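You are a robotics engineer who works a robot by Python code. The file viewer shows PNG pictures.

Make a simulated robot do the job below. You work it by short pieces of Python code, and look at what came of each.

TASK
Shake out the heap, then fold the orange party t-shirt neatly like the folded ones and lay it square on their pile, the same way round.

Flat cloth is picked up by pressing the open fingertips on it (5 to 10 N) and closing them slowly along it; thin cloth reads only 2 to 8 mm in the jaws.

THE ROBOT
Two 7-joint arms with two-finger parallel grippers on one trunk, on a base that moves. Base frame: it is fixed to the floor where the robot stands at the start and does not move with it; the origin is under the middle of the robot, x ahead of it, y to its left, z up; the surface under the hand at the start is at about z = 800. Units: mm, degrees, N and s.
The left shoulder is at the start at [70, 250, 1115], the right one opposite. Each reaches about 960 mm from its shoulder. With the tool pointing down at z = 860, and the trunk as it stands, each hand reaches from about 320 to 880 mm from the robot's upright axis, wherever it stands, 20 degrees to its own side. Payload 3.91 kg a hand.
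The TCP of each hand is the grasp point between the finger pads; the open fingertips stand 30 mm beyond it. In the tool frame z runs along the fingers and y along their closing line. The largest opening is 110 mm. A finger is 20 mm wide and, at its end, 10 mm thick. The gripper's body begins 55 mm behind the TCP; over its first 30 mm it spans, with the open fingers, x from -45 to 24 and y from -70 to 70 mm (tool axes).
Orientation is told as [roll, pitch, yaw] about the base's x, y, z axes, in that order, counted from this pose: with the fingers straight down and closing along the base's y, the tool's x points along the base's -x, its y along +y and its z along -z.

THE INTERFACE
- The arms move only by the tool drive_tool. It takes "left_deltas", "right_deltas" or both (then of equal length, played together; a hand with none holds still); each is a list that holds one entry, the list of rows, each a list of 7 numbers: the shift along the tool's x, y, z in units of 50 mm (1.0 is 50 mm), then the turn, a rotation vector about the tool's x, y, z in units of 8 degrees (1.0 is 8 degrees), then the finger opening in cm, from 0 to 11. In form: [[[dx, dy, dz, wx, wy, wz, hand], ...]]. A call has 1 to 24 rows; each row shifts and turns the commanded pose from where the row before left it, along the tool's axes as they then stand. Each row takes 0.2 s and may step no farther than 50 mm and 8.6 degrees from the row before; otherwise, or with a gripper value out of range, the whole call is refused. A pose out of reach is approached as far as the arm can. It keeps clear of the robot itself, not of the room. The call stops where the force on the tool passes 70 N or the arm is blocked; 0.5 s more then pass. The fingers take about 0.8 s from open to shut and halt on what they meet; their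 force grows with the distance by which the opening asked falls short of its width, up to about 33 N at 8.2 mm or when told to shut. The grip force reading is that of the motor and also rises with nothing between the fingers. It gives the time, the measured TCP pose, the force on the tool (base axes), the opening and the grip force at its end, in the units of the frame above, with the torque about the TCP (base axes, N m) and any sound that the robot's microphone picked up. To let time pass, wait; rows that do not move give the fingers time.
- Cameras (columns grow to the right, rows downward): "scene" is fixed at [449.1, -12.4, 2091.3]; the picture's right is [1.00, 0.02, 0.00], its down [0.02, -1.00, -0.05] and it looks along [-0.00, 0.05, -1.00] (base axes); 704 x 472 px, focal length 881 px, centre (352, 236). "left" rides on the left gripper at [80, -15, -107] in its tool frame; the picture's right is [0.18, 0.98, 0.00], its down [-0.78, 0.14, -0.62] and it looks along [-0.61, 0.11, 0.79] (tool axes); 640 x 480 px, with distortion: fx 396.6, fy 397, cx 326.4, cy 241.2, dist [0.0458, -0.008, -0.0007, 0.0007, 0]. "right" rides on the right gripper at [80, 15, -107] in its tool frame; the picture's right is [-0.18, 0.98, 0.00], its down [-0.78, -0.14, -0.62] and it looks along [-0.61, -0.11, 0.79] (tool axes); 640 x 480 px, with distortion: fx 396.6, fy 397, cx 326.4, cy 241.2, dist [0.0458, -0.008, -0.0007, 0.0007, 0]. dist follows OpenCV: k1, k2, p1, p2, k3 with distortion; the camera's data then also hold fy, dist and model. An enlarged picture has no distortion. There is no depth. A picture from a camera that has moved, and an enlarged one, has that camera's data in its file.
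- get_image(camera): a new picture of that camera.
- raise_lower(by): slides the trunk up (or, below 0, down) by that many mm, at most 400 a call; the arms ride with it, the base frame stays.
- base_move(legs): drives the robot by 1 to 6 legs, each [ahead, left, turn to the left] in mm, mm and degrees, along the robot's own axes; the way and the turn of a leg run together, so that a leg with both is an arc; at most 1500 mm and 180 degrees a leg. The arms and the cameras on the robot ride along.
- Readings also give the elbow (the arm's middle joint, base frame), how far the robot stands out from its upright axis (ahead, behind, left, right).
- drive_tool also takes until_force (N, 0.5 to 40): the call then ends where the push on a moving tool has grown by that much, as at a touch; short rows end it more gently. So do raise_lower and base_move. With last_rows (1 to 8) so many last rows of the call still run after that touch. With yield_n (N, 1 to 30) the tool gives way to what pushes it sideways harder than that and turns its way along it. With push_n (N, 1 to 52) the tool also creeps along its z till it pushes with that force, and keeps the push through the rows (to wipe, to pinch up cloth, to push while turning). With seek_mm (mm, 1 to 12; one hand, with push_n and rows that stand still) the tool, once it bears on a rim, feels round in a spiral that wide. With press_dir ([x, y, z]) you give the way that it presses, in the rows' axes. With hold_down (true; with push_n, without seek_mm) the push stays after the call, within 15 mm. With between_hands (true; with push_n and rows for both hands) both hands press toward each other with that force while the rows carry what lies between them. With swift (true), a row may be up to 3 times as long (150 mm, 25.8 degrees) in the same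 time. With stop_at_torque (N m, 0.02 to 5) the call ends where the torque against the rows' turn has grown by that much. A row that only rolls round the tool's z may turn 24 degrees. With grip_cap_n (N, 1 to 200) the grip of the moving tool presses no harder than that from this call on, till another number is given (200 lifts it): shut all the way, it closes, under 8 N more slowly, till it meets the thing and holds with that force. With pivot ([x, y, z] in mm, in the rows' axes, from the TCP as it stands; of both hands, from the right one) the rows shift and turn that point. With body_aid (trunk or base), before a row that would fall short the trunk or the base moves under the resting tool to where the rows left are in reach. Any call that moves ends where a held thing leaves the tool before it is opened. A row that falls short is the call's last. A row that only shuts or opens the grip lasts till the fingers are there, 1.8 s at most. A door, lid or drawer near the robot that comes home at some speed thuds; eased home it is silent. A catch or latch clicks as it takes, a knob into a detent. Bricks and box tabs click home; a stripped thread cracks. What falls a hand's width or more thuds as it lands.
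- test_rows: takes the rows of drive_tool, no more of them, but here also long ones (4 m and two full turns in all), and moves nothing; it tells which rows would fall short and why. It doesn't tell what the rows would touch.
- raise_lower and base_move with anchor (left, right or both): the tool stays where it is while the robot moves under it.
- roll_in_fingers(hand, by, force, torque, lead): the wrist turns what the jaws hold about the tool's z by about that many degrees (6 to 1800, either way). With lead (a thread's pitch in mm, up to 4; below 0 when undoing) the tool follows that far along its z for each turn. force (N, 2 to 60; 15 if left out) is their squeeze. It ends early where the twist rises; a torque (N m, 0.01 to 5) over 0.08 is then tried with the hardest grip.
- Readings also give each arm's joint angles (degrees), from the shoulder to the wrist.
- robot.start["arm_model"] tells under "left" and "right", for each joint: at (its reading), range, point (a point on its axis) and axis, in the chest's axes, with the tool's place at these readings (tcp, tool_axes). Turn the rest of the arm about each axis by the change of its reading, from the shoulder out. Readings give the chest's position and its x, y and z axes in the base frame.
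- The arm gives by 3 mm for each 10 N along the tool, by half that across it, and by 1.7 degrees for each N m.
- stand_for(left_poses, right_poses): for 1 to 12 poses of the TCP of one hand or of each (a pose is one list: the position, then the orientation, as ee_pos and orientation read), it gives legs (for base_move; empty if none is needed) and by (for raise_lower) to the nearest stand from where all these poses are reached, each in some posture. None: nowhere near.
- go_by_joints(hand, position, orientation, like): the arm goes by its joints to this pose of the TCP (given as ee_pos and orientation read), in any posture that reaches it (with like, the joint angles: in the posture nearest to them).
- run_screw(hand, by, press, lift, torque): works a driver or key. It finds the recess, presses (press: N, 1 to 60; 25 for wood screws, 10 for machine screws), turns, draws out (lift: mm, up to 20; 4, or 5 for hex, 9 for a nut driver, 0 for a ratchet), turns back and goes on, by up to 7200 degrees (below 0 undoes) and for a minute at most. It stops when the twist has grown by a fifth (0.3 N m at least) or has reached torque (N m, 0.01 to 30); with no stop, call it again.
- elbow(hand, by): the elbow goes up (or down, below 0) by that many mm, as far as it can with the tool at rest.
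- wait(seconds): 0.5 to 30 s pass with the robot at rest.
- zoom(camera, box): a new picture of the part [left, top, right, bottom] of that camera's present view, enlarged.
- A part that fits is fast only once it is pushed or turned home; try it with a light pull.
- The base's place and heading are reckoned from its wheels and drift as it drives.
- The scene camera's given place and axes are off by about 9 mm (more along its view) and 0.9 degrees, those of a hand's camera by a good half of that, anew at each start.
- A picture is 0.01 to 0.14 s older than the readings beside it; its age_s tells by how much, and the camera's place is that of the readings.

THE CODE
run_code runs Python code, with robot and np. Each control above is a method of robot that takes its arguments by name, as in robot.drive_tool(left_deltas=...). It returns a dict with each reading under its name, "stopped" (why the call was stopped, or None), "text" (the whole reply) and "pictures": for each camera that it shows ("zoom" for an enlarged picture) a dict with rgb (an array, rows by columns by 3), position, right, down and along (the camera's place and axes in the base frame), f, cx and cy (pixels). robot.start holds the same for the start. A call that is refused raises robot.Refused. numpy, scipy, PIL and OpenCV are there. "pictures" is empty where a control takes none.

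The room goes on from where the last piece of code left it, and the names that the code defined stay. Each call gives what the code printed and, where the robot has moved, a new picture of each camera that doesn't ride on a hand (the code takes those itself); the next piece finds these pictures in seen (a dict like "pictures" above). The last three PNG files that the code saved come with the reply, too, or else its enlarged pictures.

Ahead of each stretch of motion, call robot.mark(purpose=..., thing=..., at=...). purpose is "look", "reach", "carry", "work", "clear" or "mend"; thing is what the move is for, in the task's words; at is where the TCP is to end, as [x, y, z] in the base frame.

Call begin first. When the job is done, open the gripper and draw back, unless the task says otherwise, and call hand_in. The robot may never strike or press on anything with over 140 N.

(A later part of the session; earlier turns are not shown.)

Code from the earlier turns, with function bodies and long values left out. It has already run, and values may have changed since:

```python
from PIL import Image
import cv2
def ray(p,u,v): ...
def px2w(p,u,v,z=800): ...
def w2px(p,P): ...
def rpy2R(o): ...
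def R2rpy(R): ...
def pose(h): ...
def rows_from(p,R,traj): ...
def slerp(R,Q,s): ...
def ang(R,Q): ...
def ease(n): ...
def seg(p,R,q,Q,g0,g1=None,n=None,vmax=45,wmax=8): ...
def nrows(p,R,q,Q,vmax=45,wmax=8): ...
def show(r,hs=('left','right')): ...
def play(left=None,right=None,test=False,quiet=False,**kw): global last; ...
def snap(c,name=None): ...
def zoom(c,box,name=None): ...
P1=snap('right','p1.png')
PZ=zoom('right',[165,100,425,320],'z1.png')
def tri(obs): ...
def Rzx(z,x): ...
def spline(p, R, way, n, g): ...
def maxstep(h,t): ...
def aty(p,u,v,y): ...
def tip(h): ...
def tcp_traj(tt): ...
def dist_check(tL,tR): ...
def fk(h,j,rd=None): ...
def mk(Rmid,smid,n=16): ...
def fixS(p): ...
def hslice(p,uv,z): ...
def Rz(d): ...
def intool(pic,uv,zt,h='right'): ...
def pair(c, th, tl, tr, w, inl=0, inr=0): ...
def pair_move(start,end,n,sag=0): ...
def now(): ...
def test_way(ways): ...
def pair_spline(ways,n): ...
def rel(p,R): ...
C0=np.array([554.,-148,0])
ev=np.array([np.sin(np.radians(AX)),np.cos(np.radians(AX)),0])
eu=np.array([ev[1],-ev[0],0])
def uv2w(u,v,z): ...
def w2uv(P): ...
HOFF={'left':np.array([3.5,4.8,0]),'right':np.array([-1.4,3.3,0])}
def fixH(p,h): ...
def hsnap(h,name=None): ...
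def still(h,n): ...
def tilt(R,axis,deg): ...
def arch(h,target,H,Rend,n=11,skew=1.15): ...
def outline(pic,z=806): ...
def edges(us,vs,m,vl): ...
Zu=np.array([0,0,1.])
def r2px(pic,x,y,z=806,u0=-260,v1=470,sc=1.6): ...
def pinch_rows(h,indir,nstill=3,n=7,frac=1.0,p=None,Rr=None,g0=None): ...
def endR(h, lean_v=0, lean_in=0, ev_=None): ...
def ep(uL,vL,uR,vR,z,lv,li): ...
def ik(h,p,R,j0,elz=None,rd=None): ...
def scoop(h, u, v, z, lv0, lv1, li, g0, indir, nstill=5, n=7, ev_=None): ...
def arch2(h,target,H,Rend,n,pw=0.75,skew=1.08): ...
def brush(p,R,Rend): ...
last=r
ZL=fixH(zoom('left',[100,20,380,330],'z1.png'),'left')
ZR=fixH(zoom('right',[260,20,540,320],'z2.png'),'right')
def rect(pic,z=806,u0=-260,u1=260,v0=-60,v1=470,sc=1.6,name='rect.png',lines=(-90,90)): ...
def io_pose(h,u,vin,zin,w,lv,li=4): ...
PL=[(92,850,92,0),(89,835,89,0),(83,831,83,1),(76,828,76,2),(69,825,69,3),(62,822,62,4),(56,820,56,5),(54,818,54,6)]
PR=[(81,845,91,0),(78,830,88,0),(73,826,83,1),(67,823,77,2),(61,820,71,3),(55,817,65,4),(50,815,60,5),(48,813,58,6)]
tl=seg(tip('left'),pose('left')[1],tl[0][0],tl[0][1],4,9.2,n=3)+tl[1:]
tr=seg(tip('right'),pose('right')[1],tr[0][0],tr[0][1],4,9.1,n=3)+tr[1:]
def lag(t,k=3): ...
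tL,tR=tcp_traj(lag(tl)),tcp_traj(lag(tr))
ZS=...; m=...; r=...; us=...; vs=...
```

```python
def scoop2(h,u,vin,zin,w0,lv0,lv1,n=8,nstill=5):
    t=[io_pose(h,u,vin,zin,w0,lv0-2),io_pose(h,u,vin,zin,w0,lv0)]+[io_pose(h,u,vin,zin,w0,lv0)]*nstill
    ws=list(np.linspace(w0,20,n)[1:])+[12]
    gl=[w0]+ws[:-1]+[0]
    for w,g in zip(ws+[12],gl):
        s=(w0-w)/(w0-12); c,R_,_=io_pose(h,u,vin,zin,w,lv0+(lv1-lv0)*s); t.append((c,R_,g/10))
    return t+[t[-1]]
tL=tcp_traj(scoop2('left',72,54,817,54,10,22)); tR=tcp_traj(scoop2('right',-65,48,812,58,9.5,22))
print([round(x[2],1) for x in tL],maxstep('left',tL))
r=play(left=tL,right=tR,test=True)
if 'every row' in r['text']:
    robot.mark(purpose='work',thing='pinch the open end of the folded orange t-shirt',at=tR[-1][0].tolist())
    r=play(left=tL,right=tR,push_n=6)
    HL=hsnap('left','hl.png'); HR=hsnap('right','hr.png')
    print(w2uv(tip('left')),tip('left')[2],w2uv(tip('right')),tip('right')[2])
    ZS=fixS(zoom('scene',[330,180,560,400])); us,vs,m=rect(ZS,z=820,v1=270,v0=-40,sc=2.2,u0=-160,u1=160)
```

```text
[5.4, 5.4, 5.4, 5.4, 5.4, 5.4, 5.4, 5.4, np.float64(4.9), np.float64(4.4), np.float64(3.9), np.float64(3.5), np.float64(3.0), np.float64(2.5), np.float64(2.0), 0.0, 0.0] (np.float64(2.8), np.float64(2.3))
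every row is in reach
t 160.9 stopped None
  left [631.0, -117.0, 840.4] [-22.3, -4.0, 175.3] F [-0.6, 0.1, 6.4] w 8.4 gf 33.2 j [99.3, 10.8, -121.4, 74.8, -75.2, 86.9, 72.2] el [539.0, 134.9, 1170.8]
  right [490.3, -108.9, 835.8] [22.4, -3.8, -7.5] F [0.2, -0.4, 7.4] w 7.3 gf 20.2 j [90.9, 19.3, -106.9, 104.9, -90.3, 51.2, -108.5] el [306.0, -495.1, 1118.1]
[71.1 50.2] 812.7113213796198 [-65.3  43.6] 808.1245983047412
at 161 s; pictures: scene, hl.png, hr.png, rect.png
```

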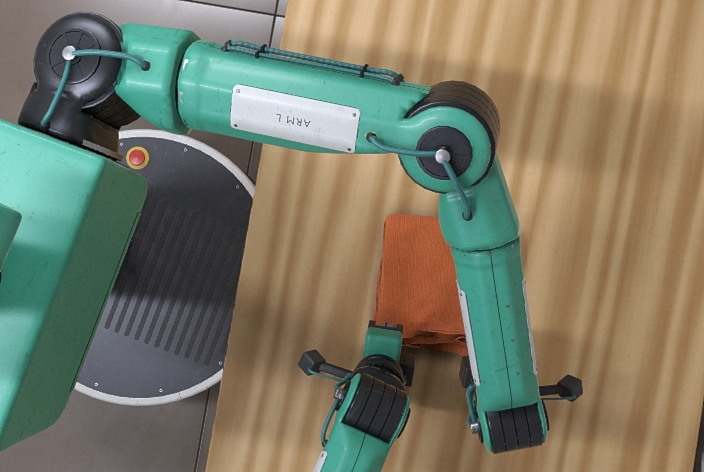

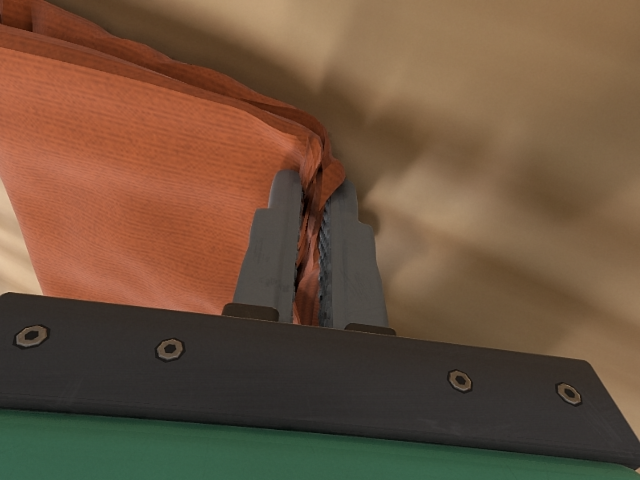

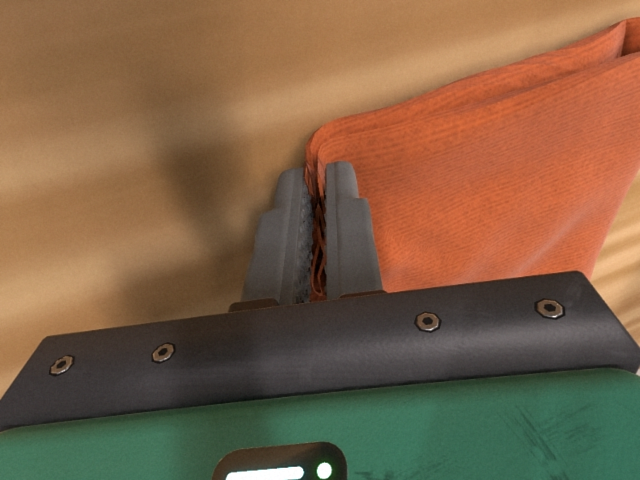

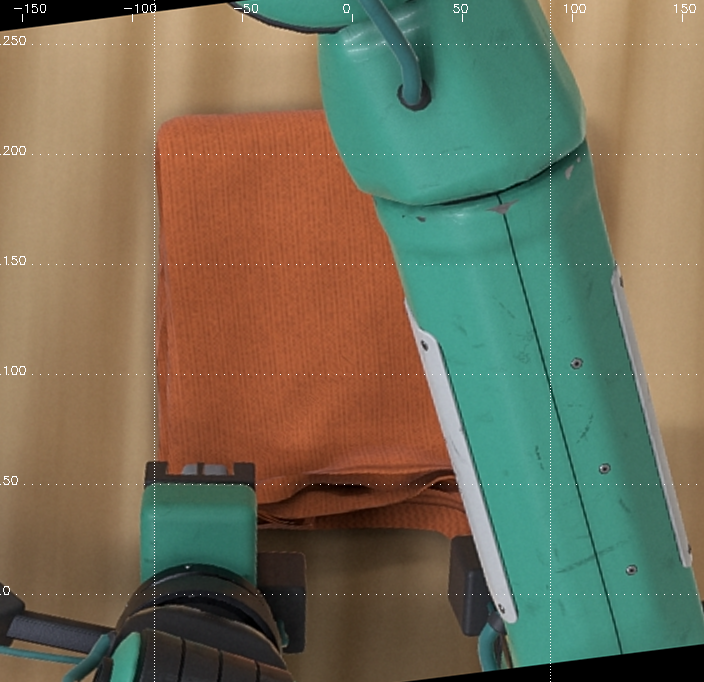

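```python
def gp(v,z,lv,dz=0,dv=0): return [(uv2w(71.5,v+3+dv,z+2+dz),endR('left',lv,4)),(uv2w(-65.5,v-3-dv,z-2-dz),endR('right',lv,4))]
W=[gp(55,835,22),gp(85,890,18,-1,-1),gp(140,965,10,-2,-2),gp(175,1045,0,-3,-3)]
tl,tr=pair_spline(W,13)
tL,tR=tcp_traj(tl),tcp_traj(tr); print(dist_check(tL,tR),maxstep('left',tL))
r=play(left=tL,right=tR,test=True)
if 'every row' in r['text']:
    robot.mark(purpose='carry',thing='folded orange t-shirt',at=[572,-500,865])
    r=play(left=tL,right=tR)
    HL=hsnap('left','hl.png'); HR=hsnap('right','hr.png')
```

```text
[137. 137. 137. 137. 137. 137. 137. 137. 137. 137. 137. 137. 137.] (np.float64(23.2), np.float64(2.6))
every row is in reach
t 164.0 stopped None
  left [646.1, 19.5, 1070.8] [0.0, -3.9, 174.1] F [0.3, -0.4, -0.3] w 8.2 gf 32.9 j [119.4, 40.9, -110.4, 93.0, -65.1, 90.5, 61.5] el [494.1, 353.0, 1265.0]
  right [508.3, 34.0, 1072.3] [-0.1, -3.7, -6.3] F [-0.1, 0.0, -0.8] w 6.7 gf 18.2 j [114.7, -8.4, -93.6, 82.5, -68.7, 85.5, -103.7] el [345.0, -305.0, 1278.8]
at 165 s; pictures: scene, hl.png, hr.png
```

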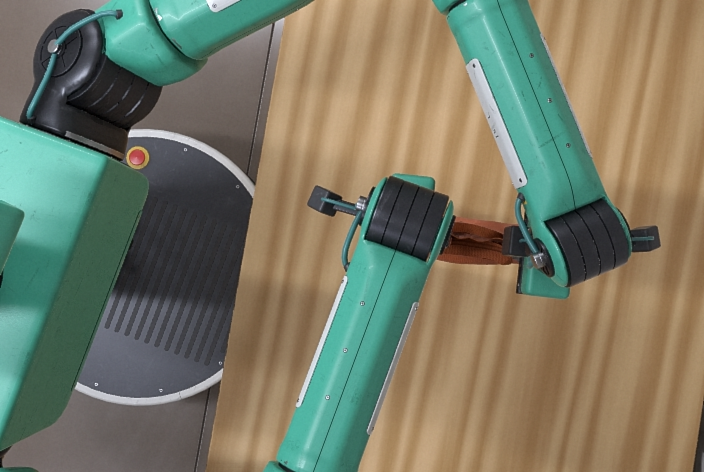

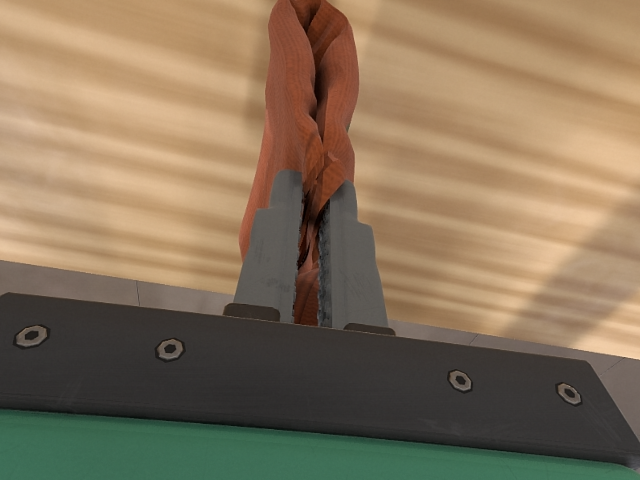

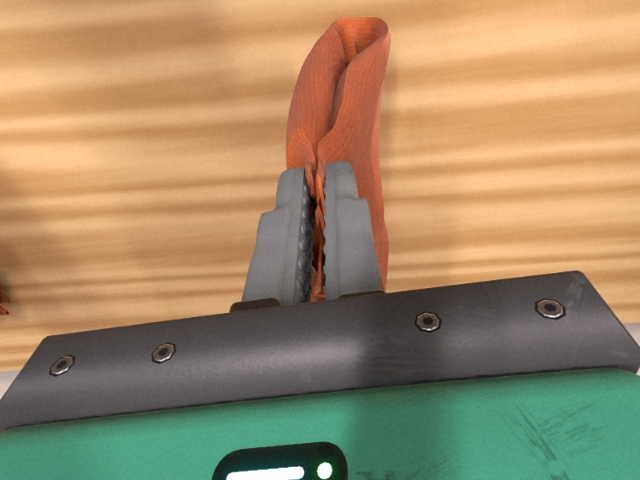

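```python
x0,y0,h0=last['robot x, y, heading']
dx,dy=-46-x0,-345-y0; c_,s_=np.cos(np.radians(h0-0.8)),np.sin(np.radians(h0-0.8))
leg=[float(dx*c_+dy*s_),float(-dx*s_+dy*c_),float(-21-h0)]; print(leg)
robot.mark(purpose='carry',thing='folded orange t-shirt, to the pile',at=[572,-480,866])
r=robot.base_move(legs=[leg]); last=r; show(r); print(r['robot x, y, heading'])
HL=hsnap('left','hl.png'); HR=hsnap('right','hr.png')
```

```text
[75.25510597646526, -341.5204371988168, -1.6000000000000014]
t 168.1 stopped None
  left [596.0, -358.8, 1070.8] [0.3, -3.9, 172.1] F [0.0, -0.3, -0.5] w 8.2 gf 32.9 j [119.3, 41.2, -110.3, 93.2, -65.0, 90.3, 61.5] el [455.8, -18.8, 1263.9]
  right [459.1, -339.6, 1072.4] [0.0, -3.8, -8.3] F [0.0, -0.1, -0.5] w 6.7 gf 17.6 j [114.7, -8.4, -93.6, 82.6, -68.7, 85.4, -103.7] el [285.0, -672.0, 1278.9]
[-48.8, -356.2, -21.6]
at 169 s; pictures: scene, hl.png, hr.png
```

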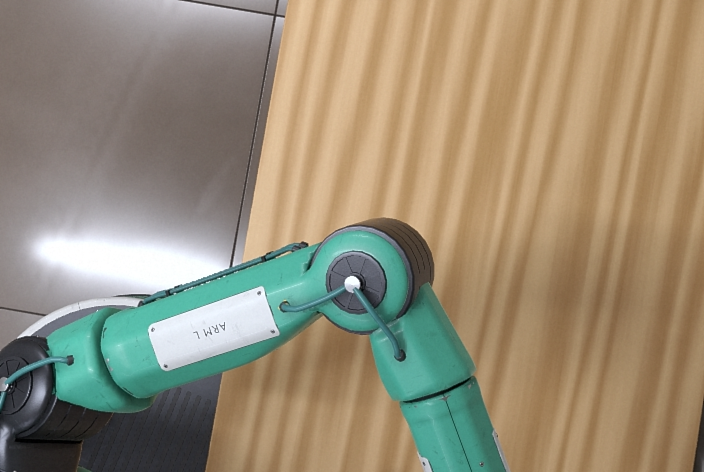

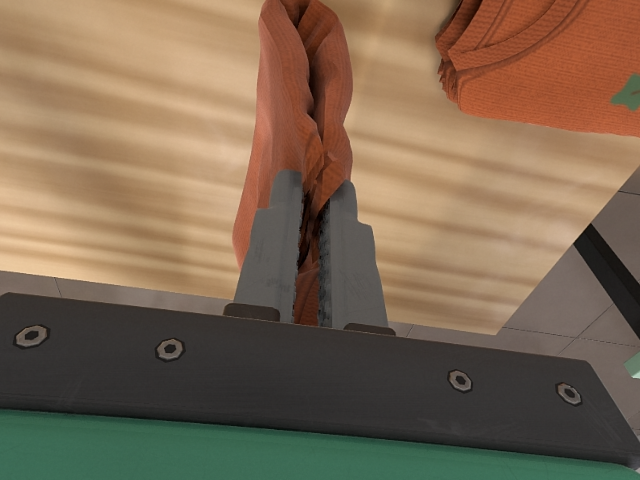

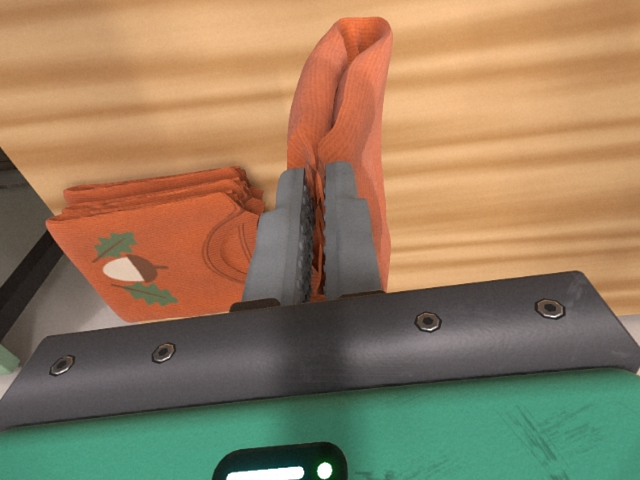

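```python
ZR=fixH(zoom('right',[35,150,285,337],'z1.png'),'right'); ZL=fixH(zoom('left',[420,0,640,165],'z2.png'),'left')
# the first look, corrected the same way
Q1=rpy2R([0.2,16.9,-7.9]); PZf=dict(PZ); PZf['position']=PZ['position']+Q1@HOFF['right']
```

```text
at 171 s; pictures: z1.png, z2.png
```

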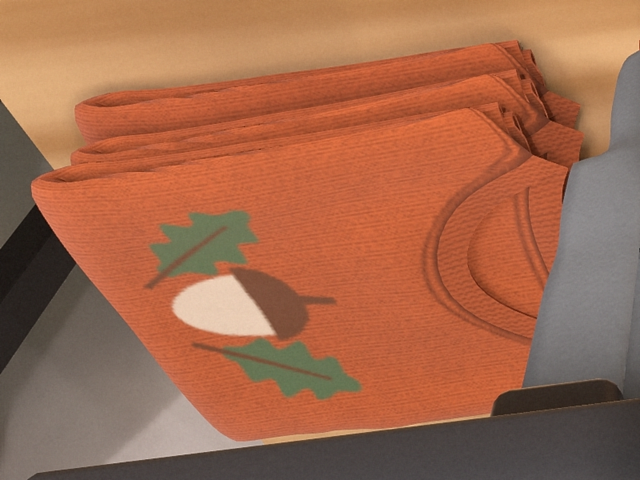

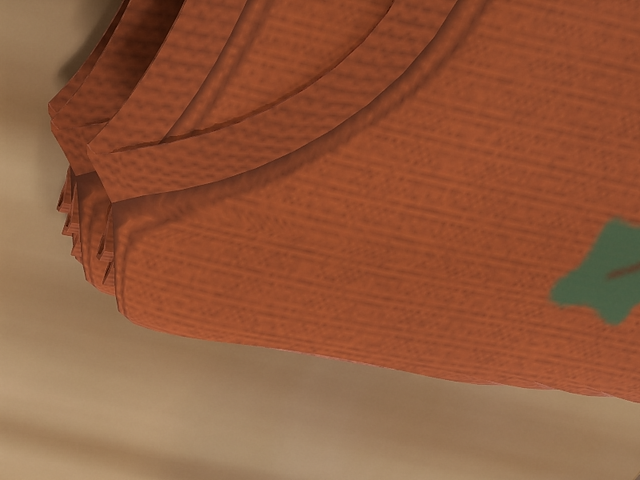

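```python
F={'neckN':((569,168),(88,147),(547,115)),'collarbase':((533,156),(113,203),(523,94)),'leaftip':((258,237),(552,298),(256,150)),
   'stem':((335,301),None,(302,269)),'acorn':((172,299),None,(151,277)),'leaf2':((362,388),None,(301,379)),'foldN':((33,183),None,(74,122)),'foldF':((235,440),None,(160,443)),'shN':((472,109),(122,315),(480,45))}
for k,(a_,b_,c_) in F.items():
    out=[k]
    if b_: out+=['RL',*tri([(ZR,a_),(ZL,b_)]),'L-P',*tri([(PZf,c_),(ZL,b_)])]
    out+=['R-P',*tri([(ZR,a_),(PZf,c_)])]
    print(*out)
print('bottom shirt',px2w(ZR,78,135,800).round(),px2w(ZR,77,104,818).round(),px2w(ZR,517,42,818).round())
print('table end now',px2w(HR,0,150,799).round(),px2w(HR,48,222,799).round(),px2w(HL,640,165,803).round(),px2w(HL,496,335,803).round())
P1f=dict(P1); P1f['position']=P1['position']+Q1@HOFF['right']
print('table end before',px2w(P1f,124,0,799).round(),px2w(P1f,212,312,799).round())
```

```text
neckN RL [ 595.2 -451.7  850.8] [1.6 1.6] L-P [ 593.2 -449.4  853.4] [3.9 3.9] R-P [ 589.8 -446.6  858.5] [0. 0.]
collarbase RL [ 582.7 -460.7  854.5] [1.4 1.4] L-P [ 580.8 -457.7  857.6] [4.3 4.3] R-P [ 577.  -454.8  863.5] [0.3 0.3]
leaftip RL [ 571.3 -572.1  875. ] [2.7 2.7] L-P [ 567.  -574.2  871.9] [3.8 3.8] R-P [ 565.9 -567.5  878.7] [3.1 3.1]
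stem R-P [ 625.2 -574.6  857.6] [0.7 0.7]
acorn R-P [ 609.5 -651.3  846.8] [1.9 1.9]
leaf2 R-P [ 678.7 -594.3  859.4] [0.8 0.8]
foldN R-P [ 529.6 -650.1  856.7] [0.4 0.4]
foldF R-P [ 693.4 -677.3  858.4] [0.3 0.3]
shN RL [ 553.6 -470.6  857.2] [0.9 0.9] L-P [ 553.7 -468.4  861.2] [2.2 2.2] R-P [ 551.9 -467.1  861.2] [0.7 0.7]
bottom shirt [ 541. -672.  800.] [ 520. -643.  818.] [ 552. -457.  818.]
table end now [ 469. -686.  799.] [ 559. -712.  799.] [ 477. -692.  803.] [ 172. -643.  803.]
table end before [ 378. -664.  799.] [ 729. -726.  799.]
at 171 s; pictures: none, as the robot has not moved
```

```python
for k,uv in [('foldN',(33,183)),('foldN2',(45,178)),('foldF',(235,440)),('shN',(472,109)),('neckN',(569,168)),('sideF',(480,427)),('mid2 foldN',(72,153))]: print(k,px2w(ZR,*uv,856).round())
for k,uv in [('foldN',(74,122)),('foldF',(160,443)),('shN',(480,45)),('shF',(522,404)),('neckN',(547,115)),('neckF',(558,324))]: print('P',k,px2w(PZf,*uv,856).round())
for k,uv in [('sideN',(640,402)),('shN',(122,315))]: print('L',k,px2w(ZL,*uv,859).round())
def setpile(F0_,deg):
    global F0,ea,eb
    F0=np.array([F0_[0],F0_[1],0.]); ea=np.array([np.sin(np.radians(deg)),np.cos(np.radians(deg)),0]); eb=np.array([ea[1],-ea[0],0])
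setpile((612,-666),8.5)
ZT=857
def pp(a,h,lv,skew=0,db=0,li=4):
    # both grips over the pile; skew: share of the 6 mm stagger that lies along the pile (rest is in height)
    L=F0+ea*(a-3*skew)+eb*(66.5+db)+Zu*(ZT+h+2-3*(1-skew)); R_=F0+ea*(a+3*skew)+eb*(-70.5+db)+Zu*(ZT+h-2+3*(1-skew))
    return [(L,endR('left',lv,li,ea)),(R_,endR('right',lv,li,ea))]
W1=[pp(250,222,-8),pp(110,225,-20),pp(-32,212,-30)]
W2=[pp(-30,160,-32),pp(5,143,-33,.1),pp(50,108,-35,.3),pp(100,62,-38,.6),pp(135,32,-40,.9),pp(167,14,-40,1)]
test_way(W1+W2+[pp(200,45,-40,1),pp(230,100,-30,1)])
```

```text
foldN [ 530. -651.  856.]
foldN2 [ 529. -645.  856.]
foldF [ 696. -680.  856.]
shN [ 554. -470.  856.]
neckN [ 592. -448.  856.]
sideF [ 727. -559.  856.]
mid2 foldN [ 523. -626.  856.]
P foldN [ 530. -650.  856.]
P foldF [ 695. -678.  856.]
P shN [ 553. -466.  856.]
P shF [ 725. -493.  856.]
P neckN [ 590. -446.  856.]
P neckF [ 688. -466.  856.]
L sideN [ 535. -628.  859.]
L shN [ 554. -471.  859.]
every row is in reach
at 171 s; pictures: scene
```

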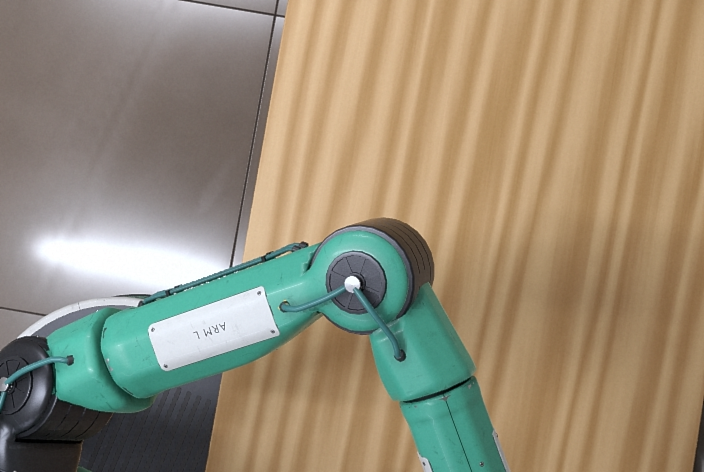

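```python
setpile((613,-665.5),8.7)
W1=[pp(275,220,-6,db=-60),pp(130,226,-18,db=-10),pp(-32,208,-30)]
tl,tr=pair_spline(W1,15)
tL,tR=tcp_traj(tl),tcp_traj(tr); print(dist_check(tL,tR),maxstep('left',tL),np.round([[(t[0]-F0)@ea,t[0][2]] for t in tr]).tolist())
r=play(left=tL,right=tR,test=True)
if 'every row' in r['text']:
    r=play(left=tL,right=tR)
    HL=hsnap('left','hl.png'); HR=hsnap('right','hr.png')
```

```text
[135. 136. 137. 137. 137. 137. 137. 137. 137. 137. 137. 137. 137. 137.
 137.] (np.float64(32.8), np.float64(2.2)) [[298.0, 1051.0], [291.0, 1066.0], [281.0, 1076.0], [265.0, 1079.0], [243.0, 1081.0], [215.0, 1082.0], [184.0, 1083.0], [153.0, 1084.0], [124.0, 1084.0], [96.0, 1083.0], [68.0, 1081.0], [40.0, 1078.0], [11.0, 1073.0], [-17.0, 1069.0], [-32.0, 1066.0]]
every row is in reach
t 175.4 stopped None
  left [677.8, -692.2, 1090.3] [30.0, -3.2, 169.2] F [0.0, -0.1, -0.3] w 8.2 gf 32.7 j [102.6, -1.9, -95.6, 28.2, -54.4, 80.4, 41.6] el [458.0, -323.1, 1202.1]
  right [538.7, -671.5, 1091.7] [-30.0, -3.6, -6.6] F [0.2, 0.1, -0.9] w 6.5 gf 17.0 j [118.4, 9.7, -111.3, 77.1, -82.8, 101.2, -134.8] el [234.0, -789.0, 1298.9]
at 177 s; pictures: scene, hl.png, hr.png
```

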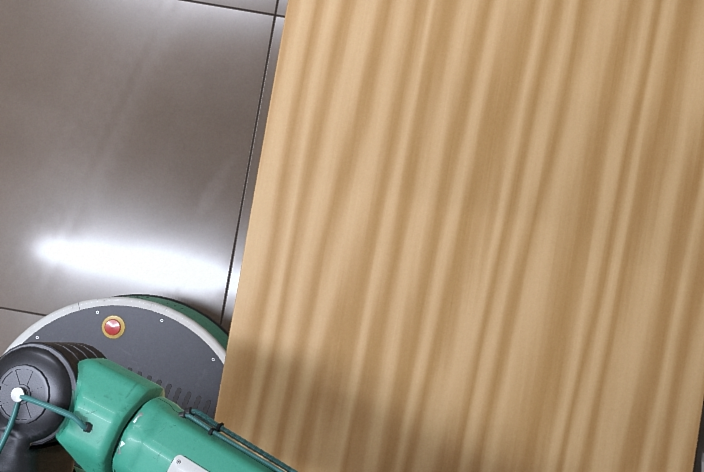

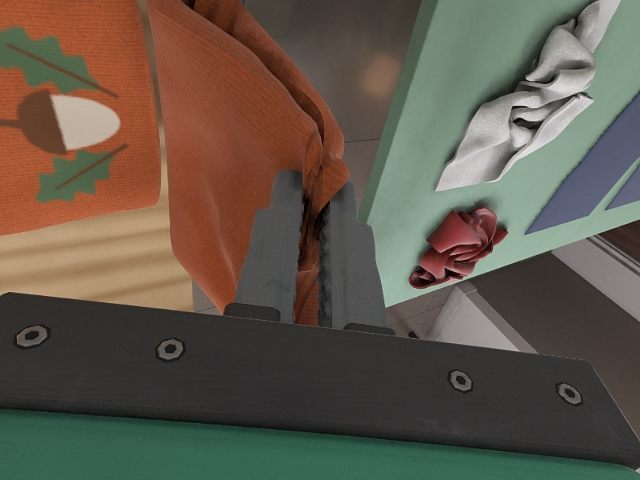

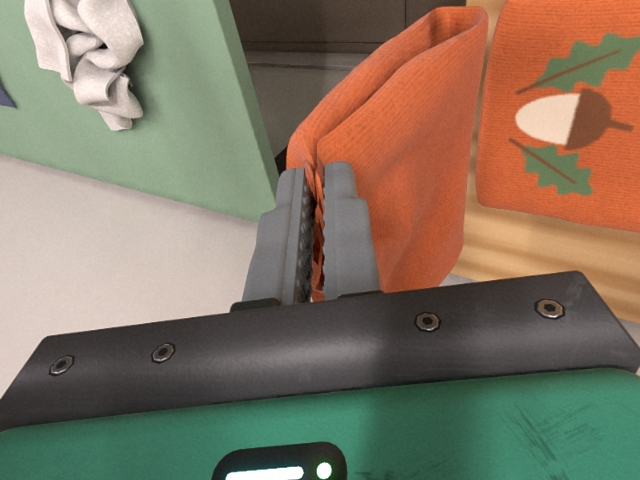

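```python
def ab(X): d=np.asarray(X)-F0; return np.round([d@ea,d@eb,X[2]],1)
HL=hsnap('left'); HR=hsnap('right')
for k,a_,b_ in [('acorn tip',(120,124),(515,119)),('stem N',(127,146),(516,92)),('stem F',(117,96),(510,139)),('acorn edge',(66,153),(580,94))]:
    X,res=tri([(HL,a_),(HR,b_)]); print(k,ab(X),res)
print('pile N side',[ab(px2w(HL,*uv,858)).tolist() for uv in [(158,203),(80,221),(0,235),(161,150),(150,50)]])
print('pile F side',[ab(px2w(HR,*uv,855)).tolist() for uv in [(478,203),(560,219),(639,231),(476,150),(490,50)]])
for k,a_,b_ in [('packet N corner',(173,252),(483,9))]:
    X,res=tri([(HL,a_),(HR,b_)]); print(k,ab(X),res)
for z in (880,890,900): print(z,'N',ab(px2w(HL,173,252,z)),ab(px2w(HR,483,9,z)),ab(px2w(HR,440,7,z)),'F',ab(px2w(HR,463,247,z)))
```

```text
acorn tip [ 13.4  -1.6 866. ] [2.6 2.6]
stem N [ 11.2 -21.2 864.1] [2.7 2.7]
stem F [ 11.6  17.5 861.7] [2.6 2.6]
acorn edge [ 51.  -21.6 866.1] [3.3 3.3]
pile N side [[-3.6, -85.0, 858.0], [59.0, -91.4, 858.0], [112.6, -92.7, 858.0], [-11.5, -30.9, 858.0], [-12.3, 48.2, 858.0]]
pile F side [[-11.2, 90.6, 855.0], [56.8, 94.0, 855.0], [110.9, 93.5, 855.0], [-17.2, 34.3, 855.0], [-13.9, -47.0, 855.0]]
packet N corner [ -4.  -91.  919.5] [2.7 2.7]
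880 N [  -8. -129.  880.] [-15.6 -80.2 880. ] [-42.6 -83.  880. ] F [-16.4 127.3 880. ]
890 N [  -6.3 -119.3  890. ] [-13.4 -82.9 890. ] [-39.5 -85.7 890. ] F [-14.2 117.4 890. ]
900 N [  -4.6 -109.5  900. ] [-11.2 -85.7 900. ] [-36.3 -88.3 900. ] F [-11.9 107.5 900. ]
at 177 s; pictures: none, as the robot has not moved
```

```python
setpile((F0-6*ea)[:2],8.7); ZT=862
W2=[pp(-34,175,-31),pp(-30,151,-32),pp(0,135,-33,.1),pp(45,103,-35,.3),pp(95,62,-38,.6),pp(132,34,-40,.9),pp(163,17,-42,1)]
tl,tr=pair_spline(W2,20)
tL,tR=tcp_traj(tl),tcp_traj(tr); print(dist_check(tL,tR),maxstep('left',tL))
r=play(left=tL,right=tR,test=True)
if 'every row' in r['text']:
    robot.mark(purpose='carry',thing='folded orange t-shirt, onto the pile',at=tR[-1][0].tolist())
    r=play(left=tL,right=tR)
    HL=hsnap('left','hl.png'); HR=hsnap('right','hr.png')
```

```text
[137. 137. 137. 137. 137. 137. 137. 137. 137. 137. 137. 137. 137. 137.
 137. 137. 137. 137. 137. 137.] (np.float64(17.4), np.float64(0.9))
every row is in reach
t 181.6 stopped None
  left [704.8, -503.2, 903.2] [42.2, -3.4, 168.7] F [0.0, -1.1, 1.8] w 8.2 gf 32.3 j [86.3, 32.5, -94.1, 65.3, -53.2, 59.0, 31.7] el [502.9, -92.1, 1091.9]
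  right [568.6, -476.1, 899.8] [-42.3, -2.7, -6.1] F [-0.2, -1.1, 1.2] w 6.7 gf 18.6 j [99.1, -21.8, -119.3, 54.5, -89.0, 103.1, -123.6] el [321.2, -593.1, 1164.0]
at 182 s; pictures: scene, hl.png, hr.png
```

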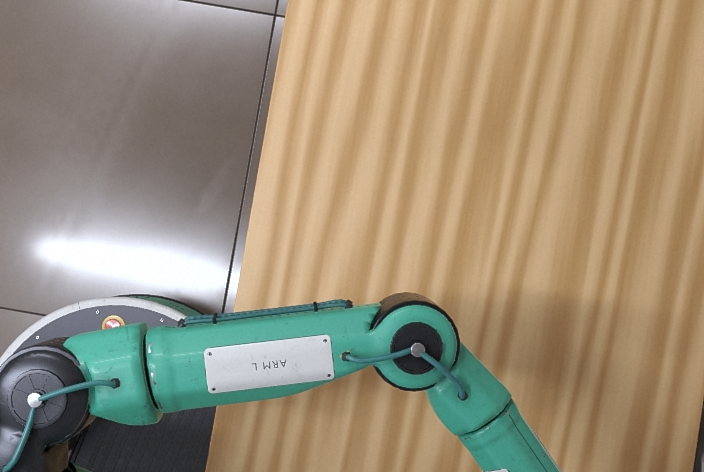

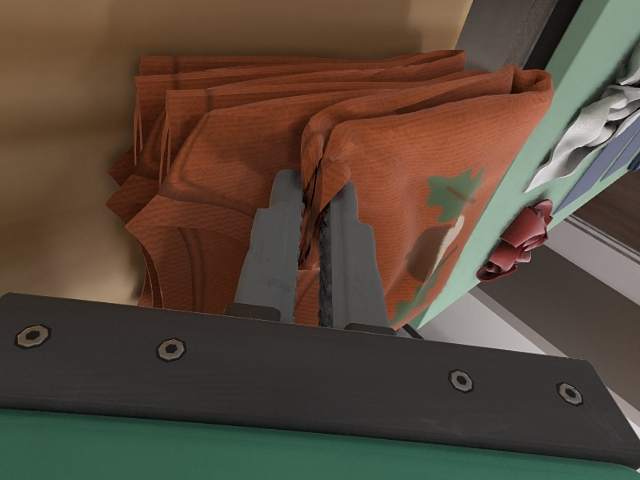

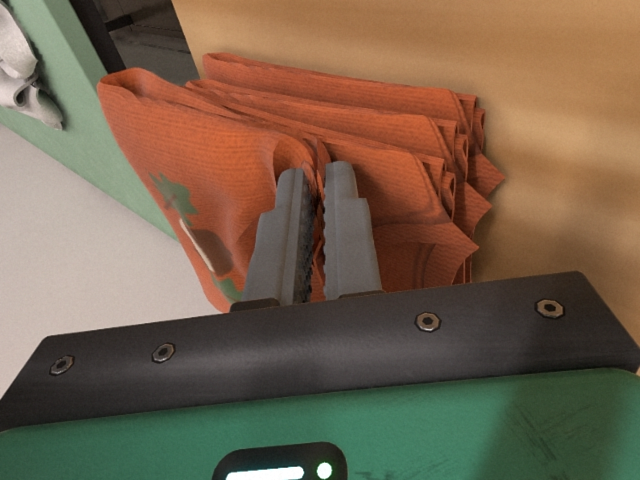

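```python
ZL=fixH(zoom('left',[290,20,570,230],'z1.png'),'left'); ZR=fixH(zoom('right',[80,30,360,240],'z2.png'),'right')
print(ab(tip('left')),ab(tip('right')))
for k,a_,b_ in [('neck far (pile)',(126,228),None)]: pass
print('L pile top shirt: shoulder',ab(px2w(HL,207,112,860)),'neck',ab(px2w(HL,126,228,857)))
print('R pile top shirt: shoulder',ab(px2w(HR,415,155,858)),'neck',ab(px2w(HR,479,248,855)))
for z in (870,880,890): print(z,'L fold',ab(px2w(HL,552,80,z)),ab(px2w(HL,500,175,z)),'R fold',ab(px2w(HR,98,85,z)),ab(px2w(HR,150,190,z)))
print('acorn',tri([(HL,(464,218)),(HR,(180,219))]))
```

```text
[160.2  64.  881. ] [166.4 -70.6 877.6]
L pile top shirt: shoulder [195.   94.9 860. ] neck [224.8  55.4 857. ]
R pile top shirt: shoulder [199.4 -83.5 858. ] neck [224.1 -47.9 855. ]
870 L fold [-71.4  78.6 870. ] [-77.2  -3.7 870. ] R fold [-45.7 -82.8 870. ] [-65.1  11.3 870. ]
880 L fold [-39.1  86.4 880. ] [-44.2  12.2 880. ] R fold [-12.1 -90.9 880. ] [-29.3  -6.9 880. ]
890 L fold [ -6.7  94.2 890. ] [-11.3  28.1 890. ] R fold [ 21.6 -99.1 890. ] [  6.4 -25.1 890. ]
acorn (array([ 614.8, -656. ,  887.8]), array([3.2, 3.2]))
at 182 s; pictures: z1.png, z2.png
```

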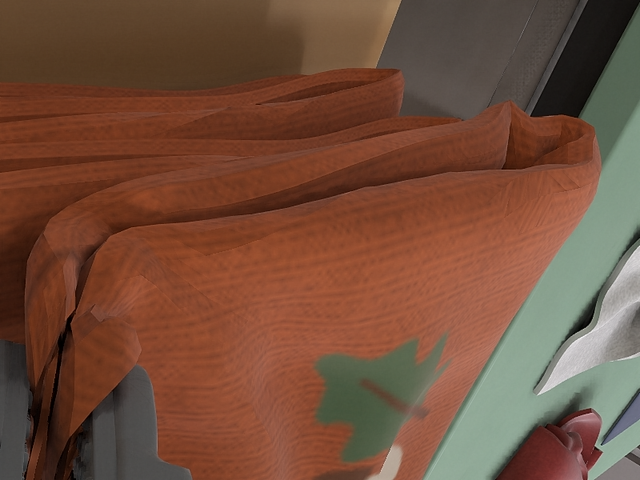

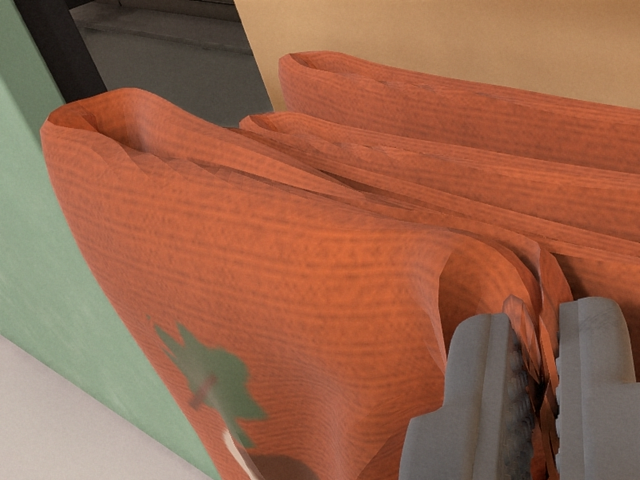

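```python
steps=[(167,19,-41,0),(171,20,-40,0),(172,22,-40,0),(174,23,-40,1.9),(180,23,-39,1.9),(191,23,-38,1.9),(204,24,-36,1.9),(218,26,-34,1.9),(232,31,-31,1.9),(244,45,-27,2.2),(250,72,-20,3),(250,105,-13,4),(245,135,-7,5)]
tl=[];tr=[]
for a_,h_,lv,g in steps:
    (L_,RL_),(R_,RR_)=pp(a_,h_,lv,1,db=3); tl.append((L_,RL_,g)); tr.append((R_,RR_,g))
tL,tR=tcp_traj(tl),tcp_traj(tr); print(maxstep('left',tL))
r=play(left=tL,right=tR,test=True)
if 'every row' in r['text']:
    robot.mark(purpose='clear',thing='folded orange t-shirt on the pile',at=tR[-1][0].tolist())
    r=play(left=tL,right=tR)
    HL=hsnap('left','hl.png'); HR=hsnap('right','hr.png')
```

```text
(np.float64(34.2), np.float64(7.0))
every row is in reach
t 185.5 stopped None
  left [720.4, -441.6, 1029.4] [7.0, -3.9, 171.0] F [0.1, -0.3, -0.2] w 50.2 gf 0.1 j [106.9, 25.6, -107.2, 59.8, -64.5, 87.2, 44.4] el [494.9, -134.2, 1219.0]
  right [579.5, -413.7, 1024.4] [-7.1, -3.9, -8.1] F [0.2, -0.1, -0.5] w 50.0 gf 0.0 j [96.7, -11.7, -83.4, 60.4, -94.1, 101.7, -121.7] el [317.9, -661.0, 1164.7]
at 185 s; pictures: scene, hl.png, hr.png
```

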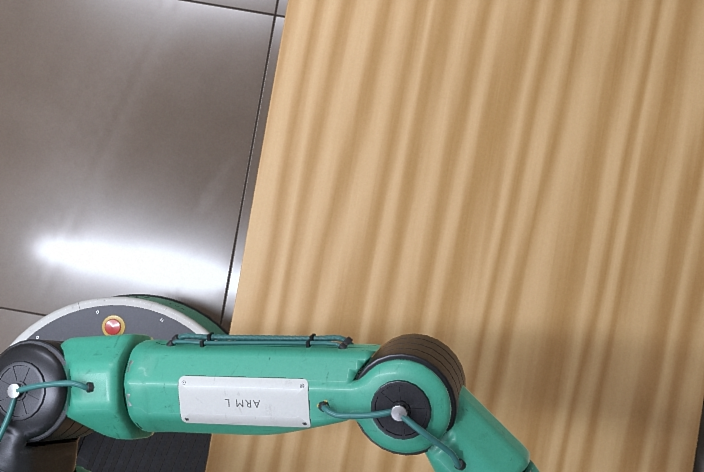

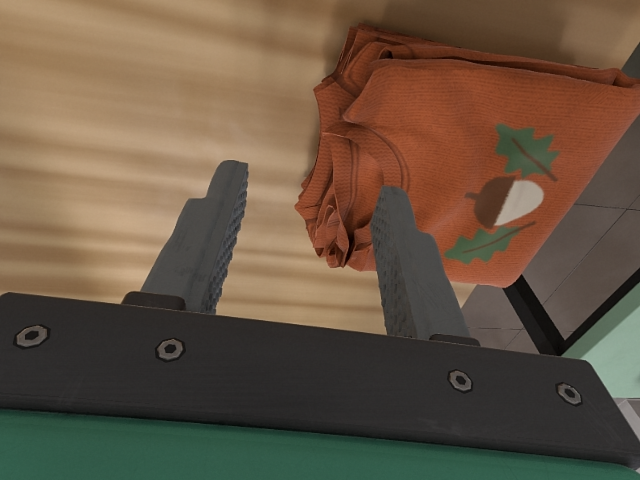

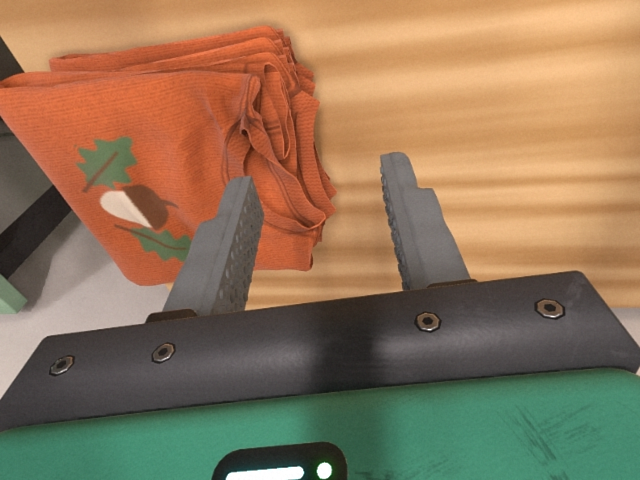

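```python
HL=hsnap('left'); HR=hsnap('right')
ZR=fixH(zoom('right',[170,20,370,240],'z1.png'),'right'); ZL=fixH(zoom('left',[280,10,640,300],'z2.png'),'left'); ZL2=fixH(zoom('left',[270,160,410,280],'z3.png'),'left')
print(ab(tip('left')),ab(tip('right')))
```

```text
[239.9  70.3 999.7] [246.1 -69.1 994.7]
at 185 s; pictures: z1.png, z2.png, z3.png
```

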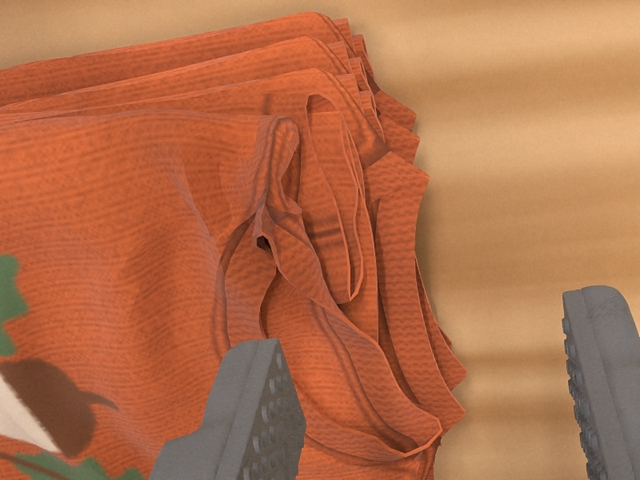

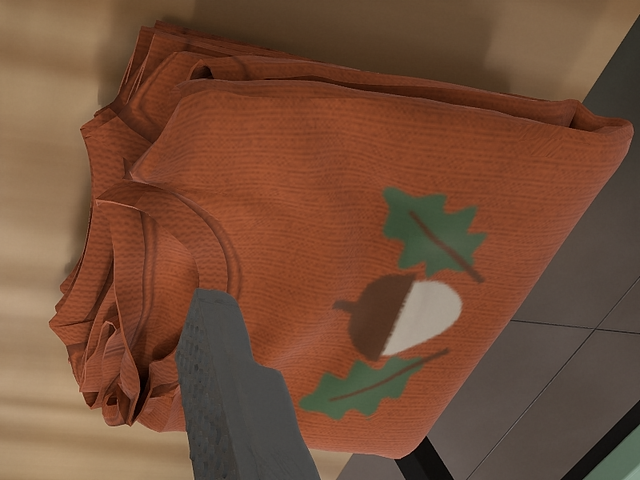

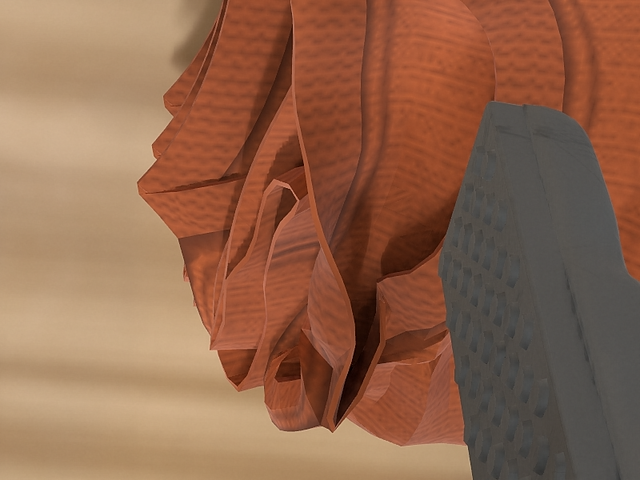

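```python
for k,o in [('neckN',[(ZR,(266,247)),(ZL2,(335,430))]),('neckN b',[(ZR,(264,207)),(ZL2,(335,430))]),('neckF',[(ZR,(440,425)),(ZL,(98,201))]),('shN',[(ZR,(287,118)),(ZL2,(275,425))]),
            ('pile neckN',[(ZR,(429,177)),(ZL2,(139,187))]),('pile neckF',[(ZR,(466,412)),(ZL,(81,129))]),('stem',[(ZR,(115,407)),(ZL,(334,304))]),
            ('hem flap tip',[(ZR,(350,300)),(ZL2,(280,180))]),('hem corner',[(ZR,(315,95)),(ZL2,(243,390))]),
            ('acorn',[(HR,(100,198)),(ZL,(463,305))]),('leafN',[(HR,(132,139)),(ZL,(301,403))]),('foldF',[(HR,(135,283)),(ZL,(632,130))]),('foldN',[(HR,(0,82)),(ZL,(405,458))]),('shF',[(HR,(310,268)),(ZL,(183,84))])]:
    X,res=tri(o); print(k,ab(X),res)
def rectp(pic,z,name,sc=2.6):
    A=np.arange(-50,270,1/sc); B=np.arange(130,-130,-1/sc); AA,BB=np.meshgrid(A,B)
    P=F0+AA[...,None]*ea+BB[...,None]*eb+Zu*z; px=w2px(pic,P).astype(np.float32)
    im=cv2.remap(pic['rgb'],px[...,0],px[...,1],cv2.INTER_CUBIC)
    for b in (-87,0,87): im[int((130-b)*sc),::5]=255
    for a_ in (0,100,200): im[::5,int((a_+50)*sc)]=255
    if name: Image.fromarray(im).save(name)
    return im
rectp(HR,885,'z1.png'); rectp(HL,888,'z2.png')
```

```text
neckN [188.8 -57.3 915. ] [1.4 1.4]
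neckN b [187.3 -64.9 907.2] [2.7 2.7]
neckF [216.7  36.2 878.4] [0.1 0.1]
shN [194.8 -81.5 890.6] [2.7 2.7]
pile neckN [225.3 -46.3 856.2] [0.3 0.3]
pile neckF [222.5  53.4 849.4] [1.6 1.6]
stem [104.    7.1 893. ] [2. 2.]
hem flap tip [200.2 -21.3 883.6] [1.7 1.7]
hem corner [200.6 -82.8 879.1] [2.6 2.6]
acorn [ 26.7   4.1 877.4] [3.7 3.7]
leafN [ 98.4 -52.8 895.7] [3.5 3.5]
foldF [ 12.2  99.4 887.1] [2.9 2.9]
foldN [ 16.8 -95.2 888. ] [9.1 9.1]
shF [195.1  88.8 885.4] [0.5 0.5]
at 185 s; pictures: z1.png, z2.png
```

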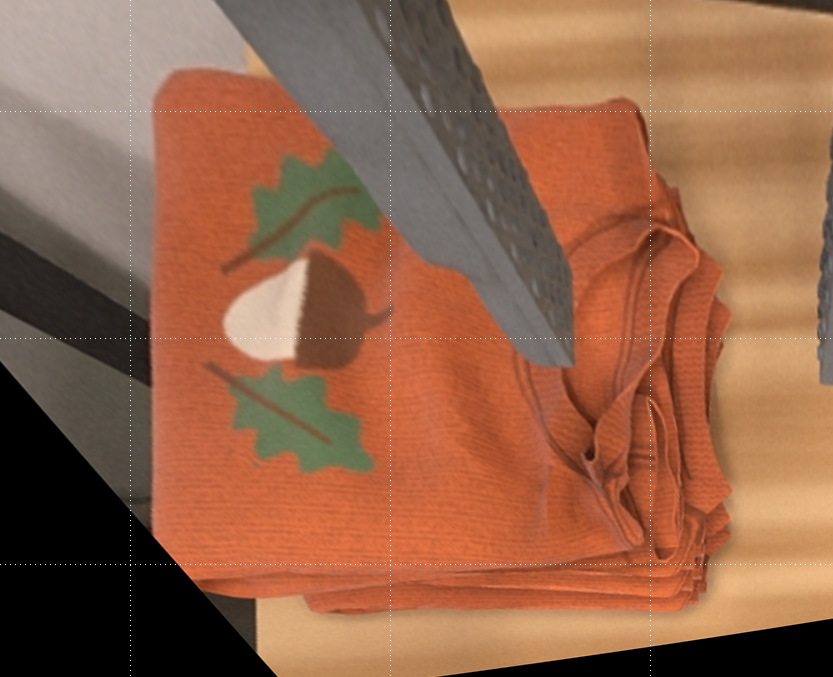

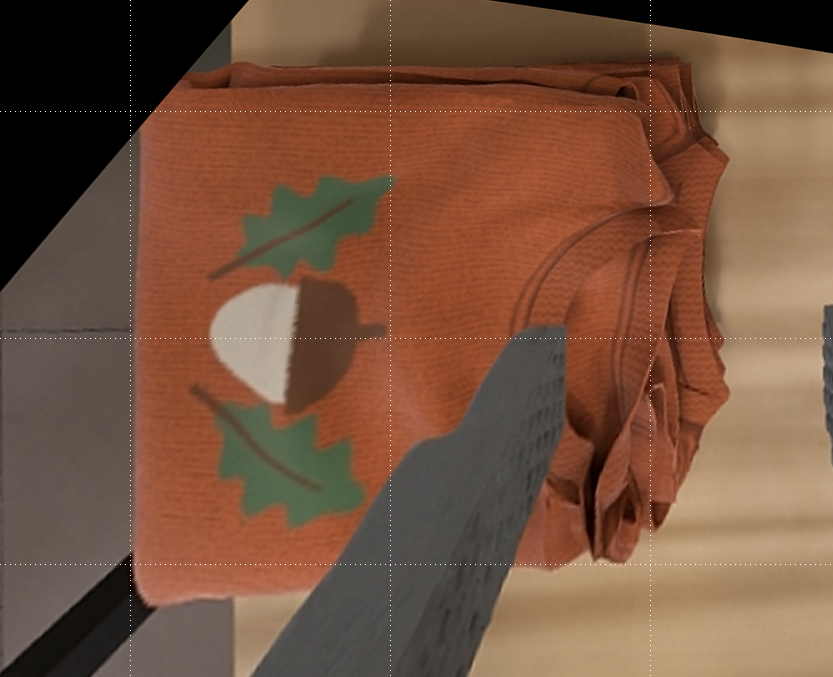

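```python
def pq(a_,b_,z,lv,g,li=0): return (F0+ea*a_+eb*b_+Zu*z,endR('right',lv,li,ea),g)
e0=pq(196,-61,925,-20,3.6); e1=pq(186,-61,898,-20,3.6)
tr=spline(tip('right'),pose('right')[1],[(e0[0],e0[1]),(e1[0],e1[1])],6,[5,3.6,3.6])
pull=[pq(193,-61,896,-26,0),pq(200,-61,891,-32,0),pq(205,-61,885,-38,0),pq(208,-61,881,-42,0),pq(225,-61,881,-38,1.6),pq(245,-61,892,-32,1.6),pq(255,-65,950,-18,3)]
r=play(right=tcp_traj(tr+pull),test=True)
if 'every row' in r['text']:
    robot.mark(purpose='mend',thing='raised collar tip of the folded orange t-shirt',at=tcp_traj(tr)[-1][0].tolist())
    r=play(right=tcp_traj(tr))
    HR=hsnap('right','hr.png'); ZR=fixH(zoom('right',[200,90,440,280],'z1.png'),'right'); ZL2=fixH(zoom('left',[250,140,430,290],'z2.png'),'left')
```

```text
right hand would fall short: row 9, 10, 11, 12, 13 (row 9: joint 2, 6 at its end (1 is at the shoulder); short by 4.0 mm and 2.0 degrees; another posture of the arm reaches the last pose; with body_aid the robot looks for a place from which the rows are in reach)
at 185 s; pictures: scene
```

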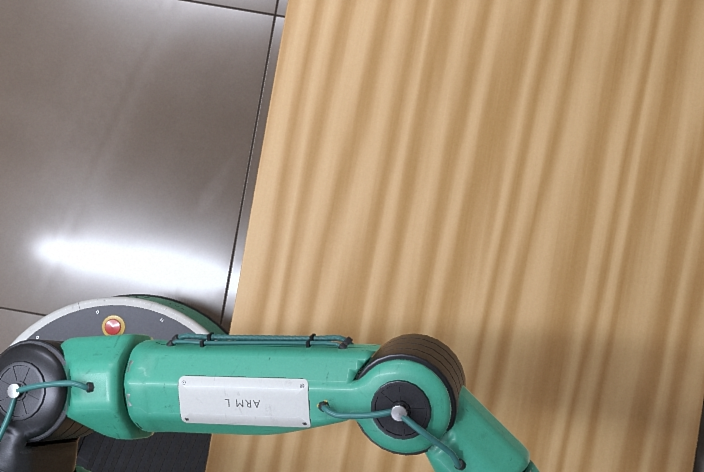

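```python
LI=8
e0=pq(196,-61,925,-18,3.6,LI); e1=pq(186,-61,898,-18,3.6,LI)
tr=spline(tip('right'),pose('right')[1],[(e0[0],e0[1]),(e1[0],e1[1])],6,[5,3.6,3.6])
pull=[pq(193,-61,896,-23,0,LI),pq(200,-61,891,-28,0,LI),pq(205,-61,885,-32,0,LI),pq(208,-61,881,-34,0,LI),pq(225,-61,881,-29,1.6,LI),pq(245,-61,892,-22,1.6,LI),pq(255,-65,950,-12,3,LI)]
r=play(right=tcp_traj(tr+pull),test=True)
if 'every row' in r['text']:
    robot.mark(purpose='mend',thing='raised collar tip of the folded orange t-shirt',at=tcp_traj(tr)[-1][0].tolist())
    r=play(right=tcp_traj(tr))
    HR=hsnap('right','hr.png'); ZR=fixH(zoom('right',[200,90,440,280],'z1.png'),'right'); ZL2=fixH(zoom('left',[250,140,430,290],'z2.png'),'left')
```

```text
every row is in reach
t 187.6 stopped None
  right [579.1, -467.1, 927.0] [-18.0, -7.9, -6.5] F [0.0, 0.2, -0.4] w 36.8 gf 0.0 j [92.0, -7.9, -94.2, 66.8, -102.4, 98.2, -119.9] el [317.2, -688.1, 1129.1]
at 188 s; pictures: scene, hr.png, z1.png, z2.png
```

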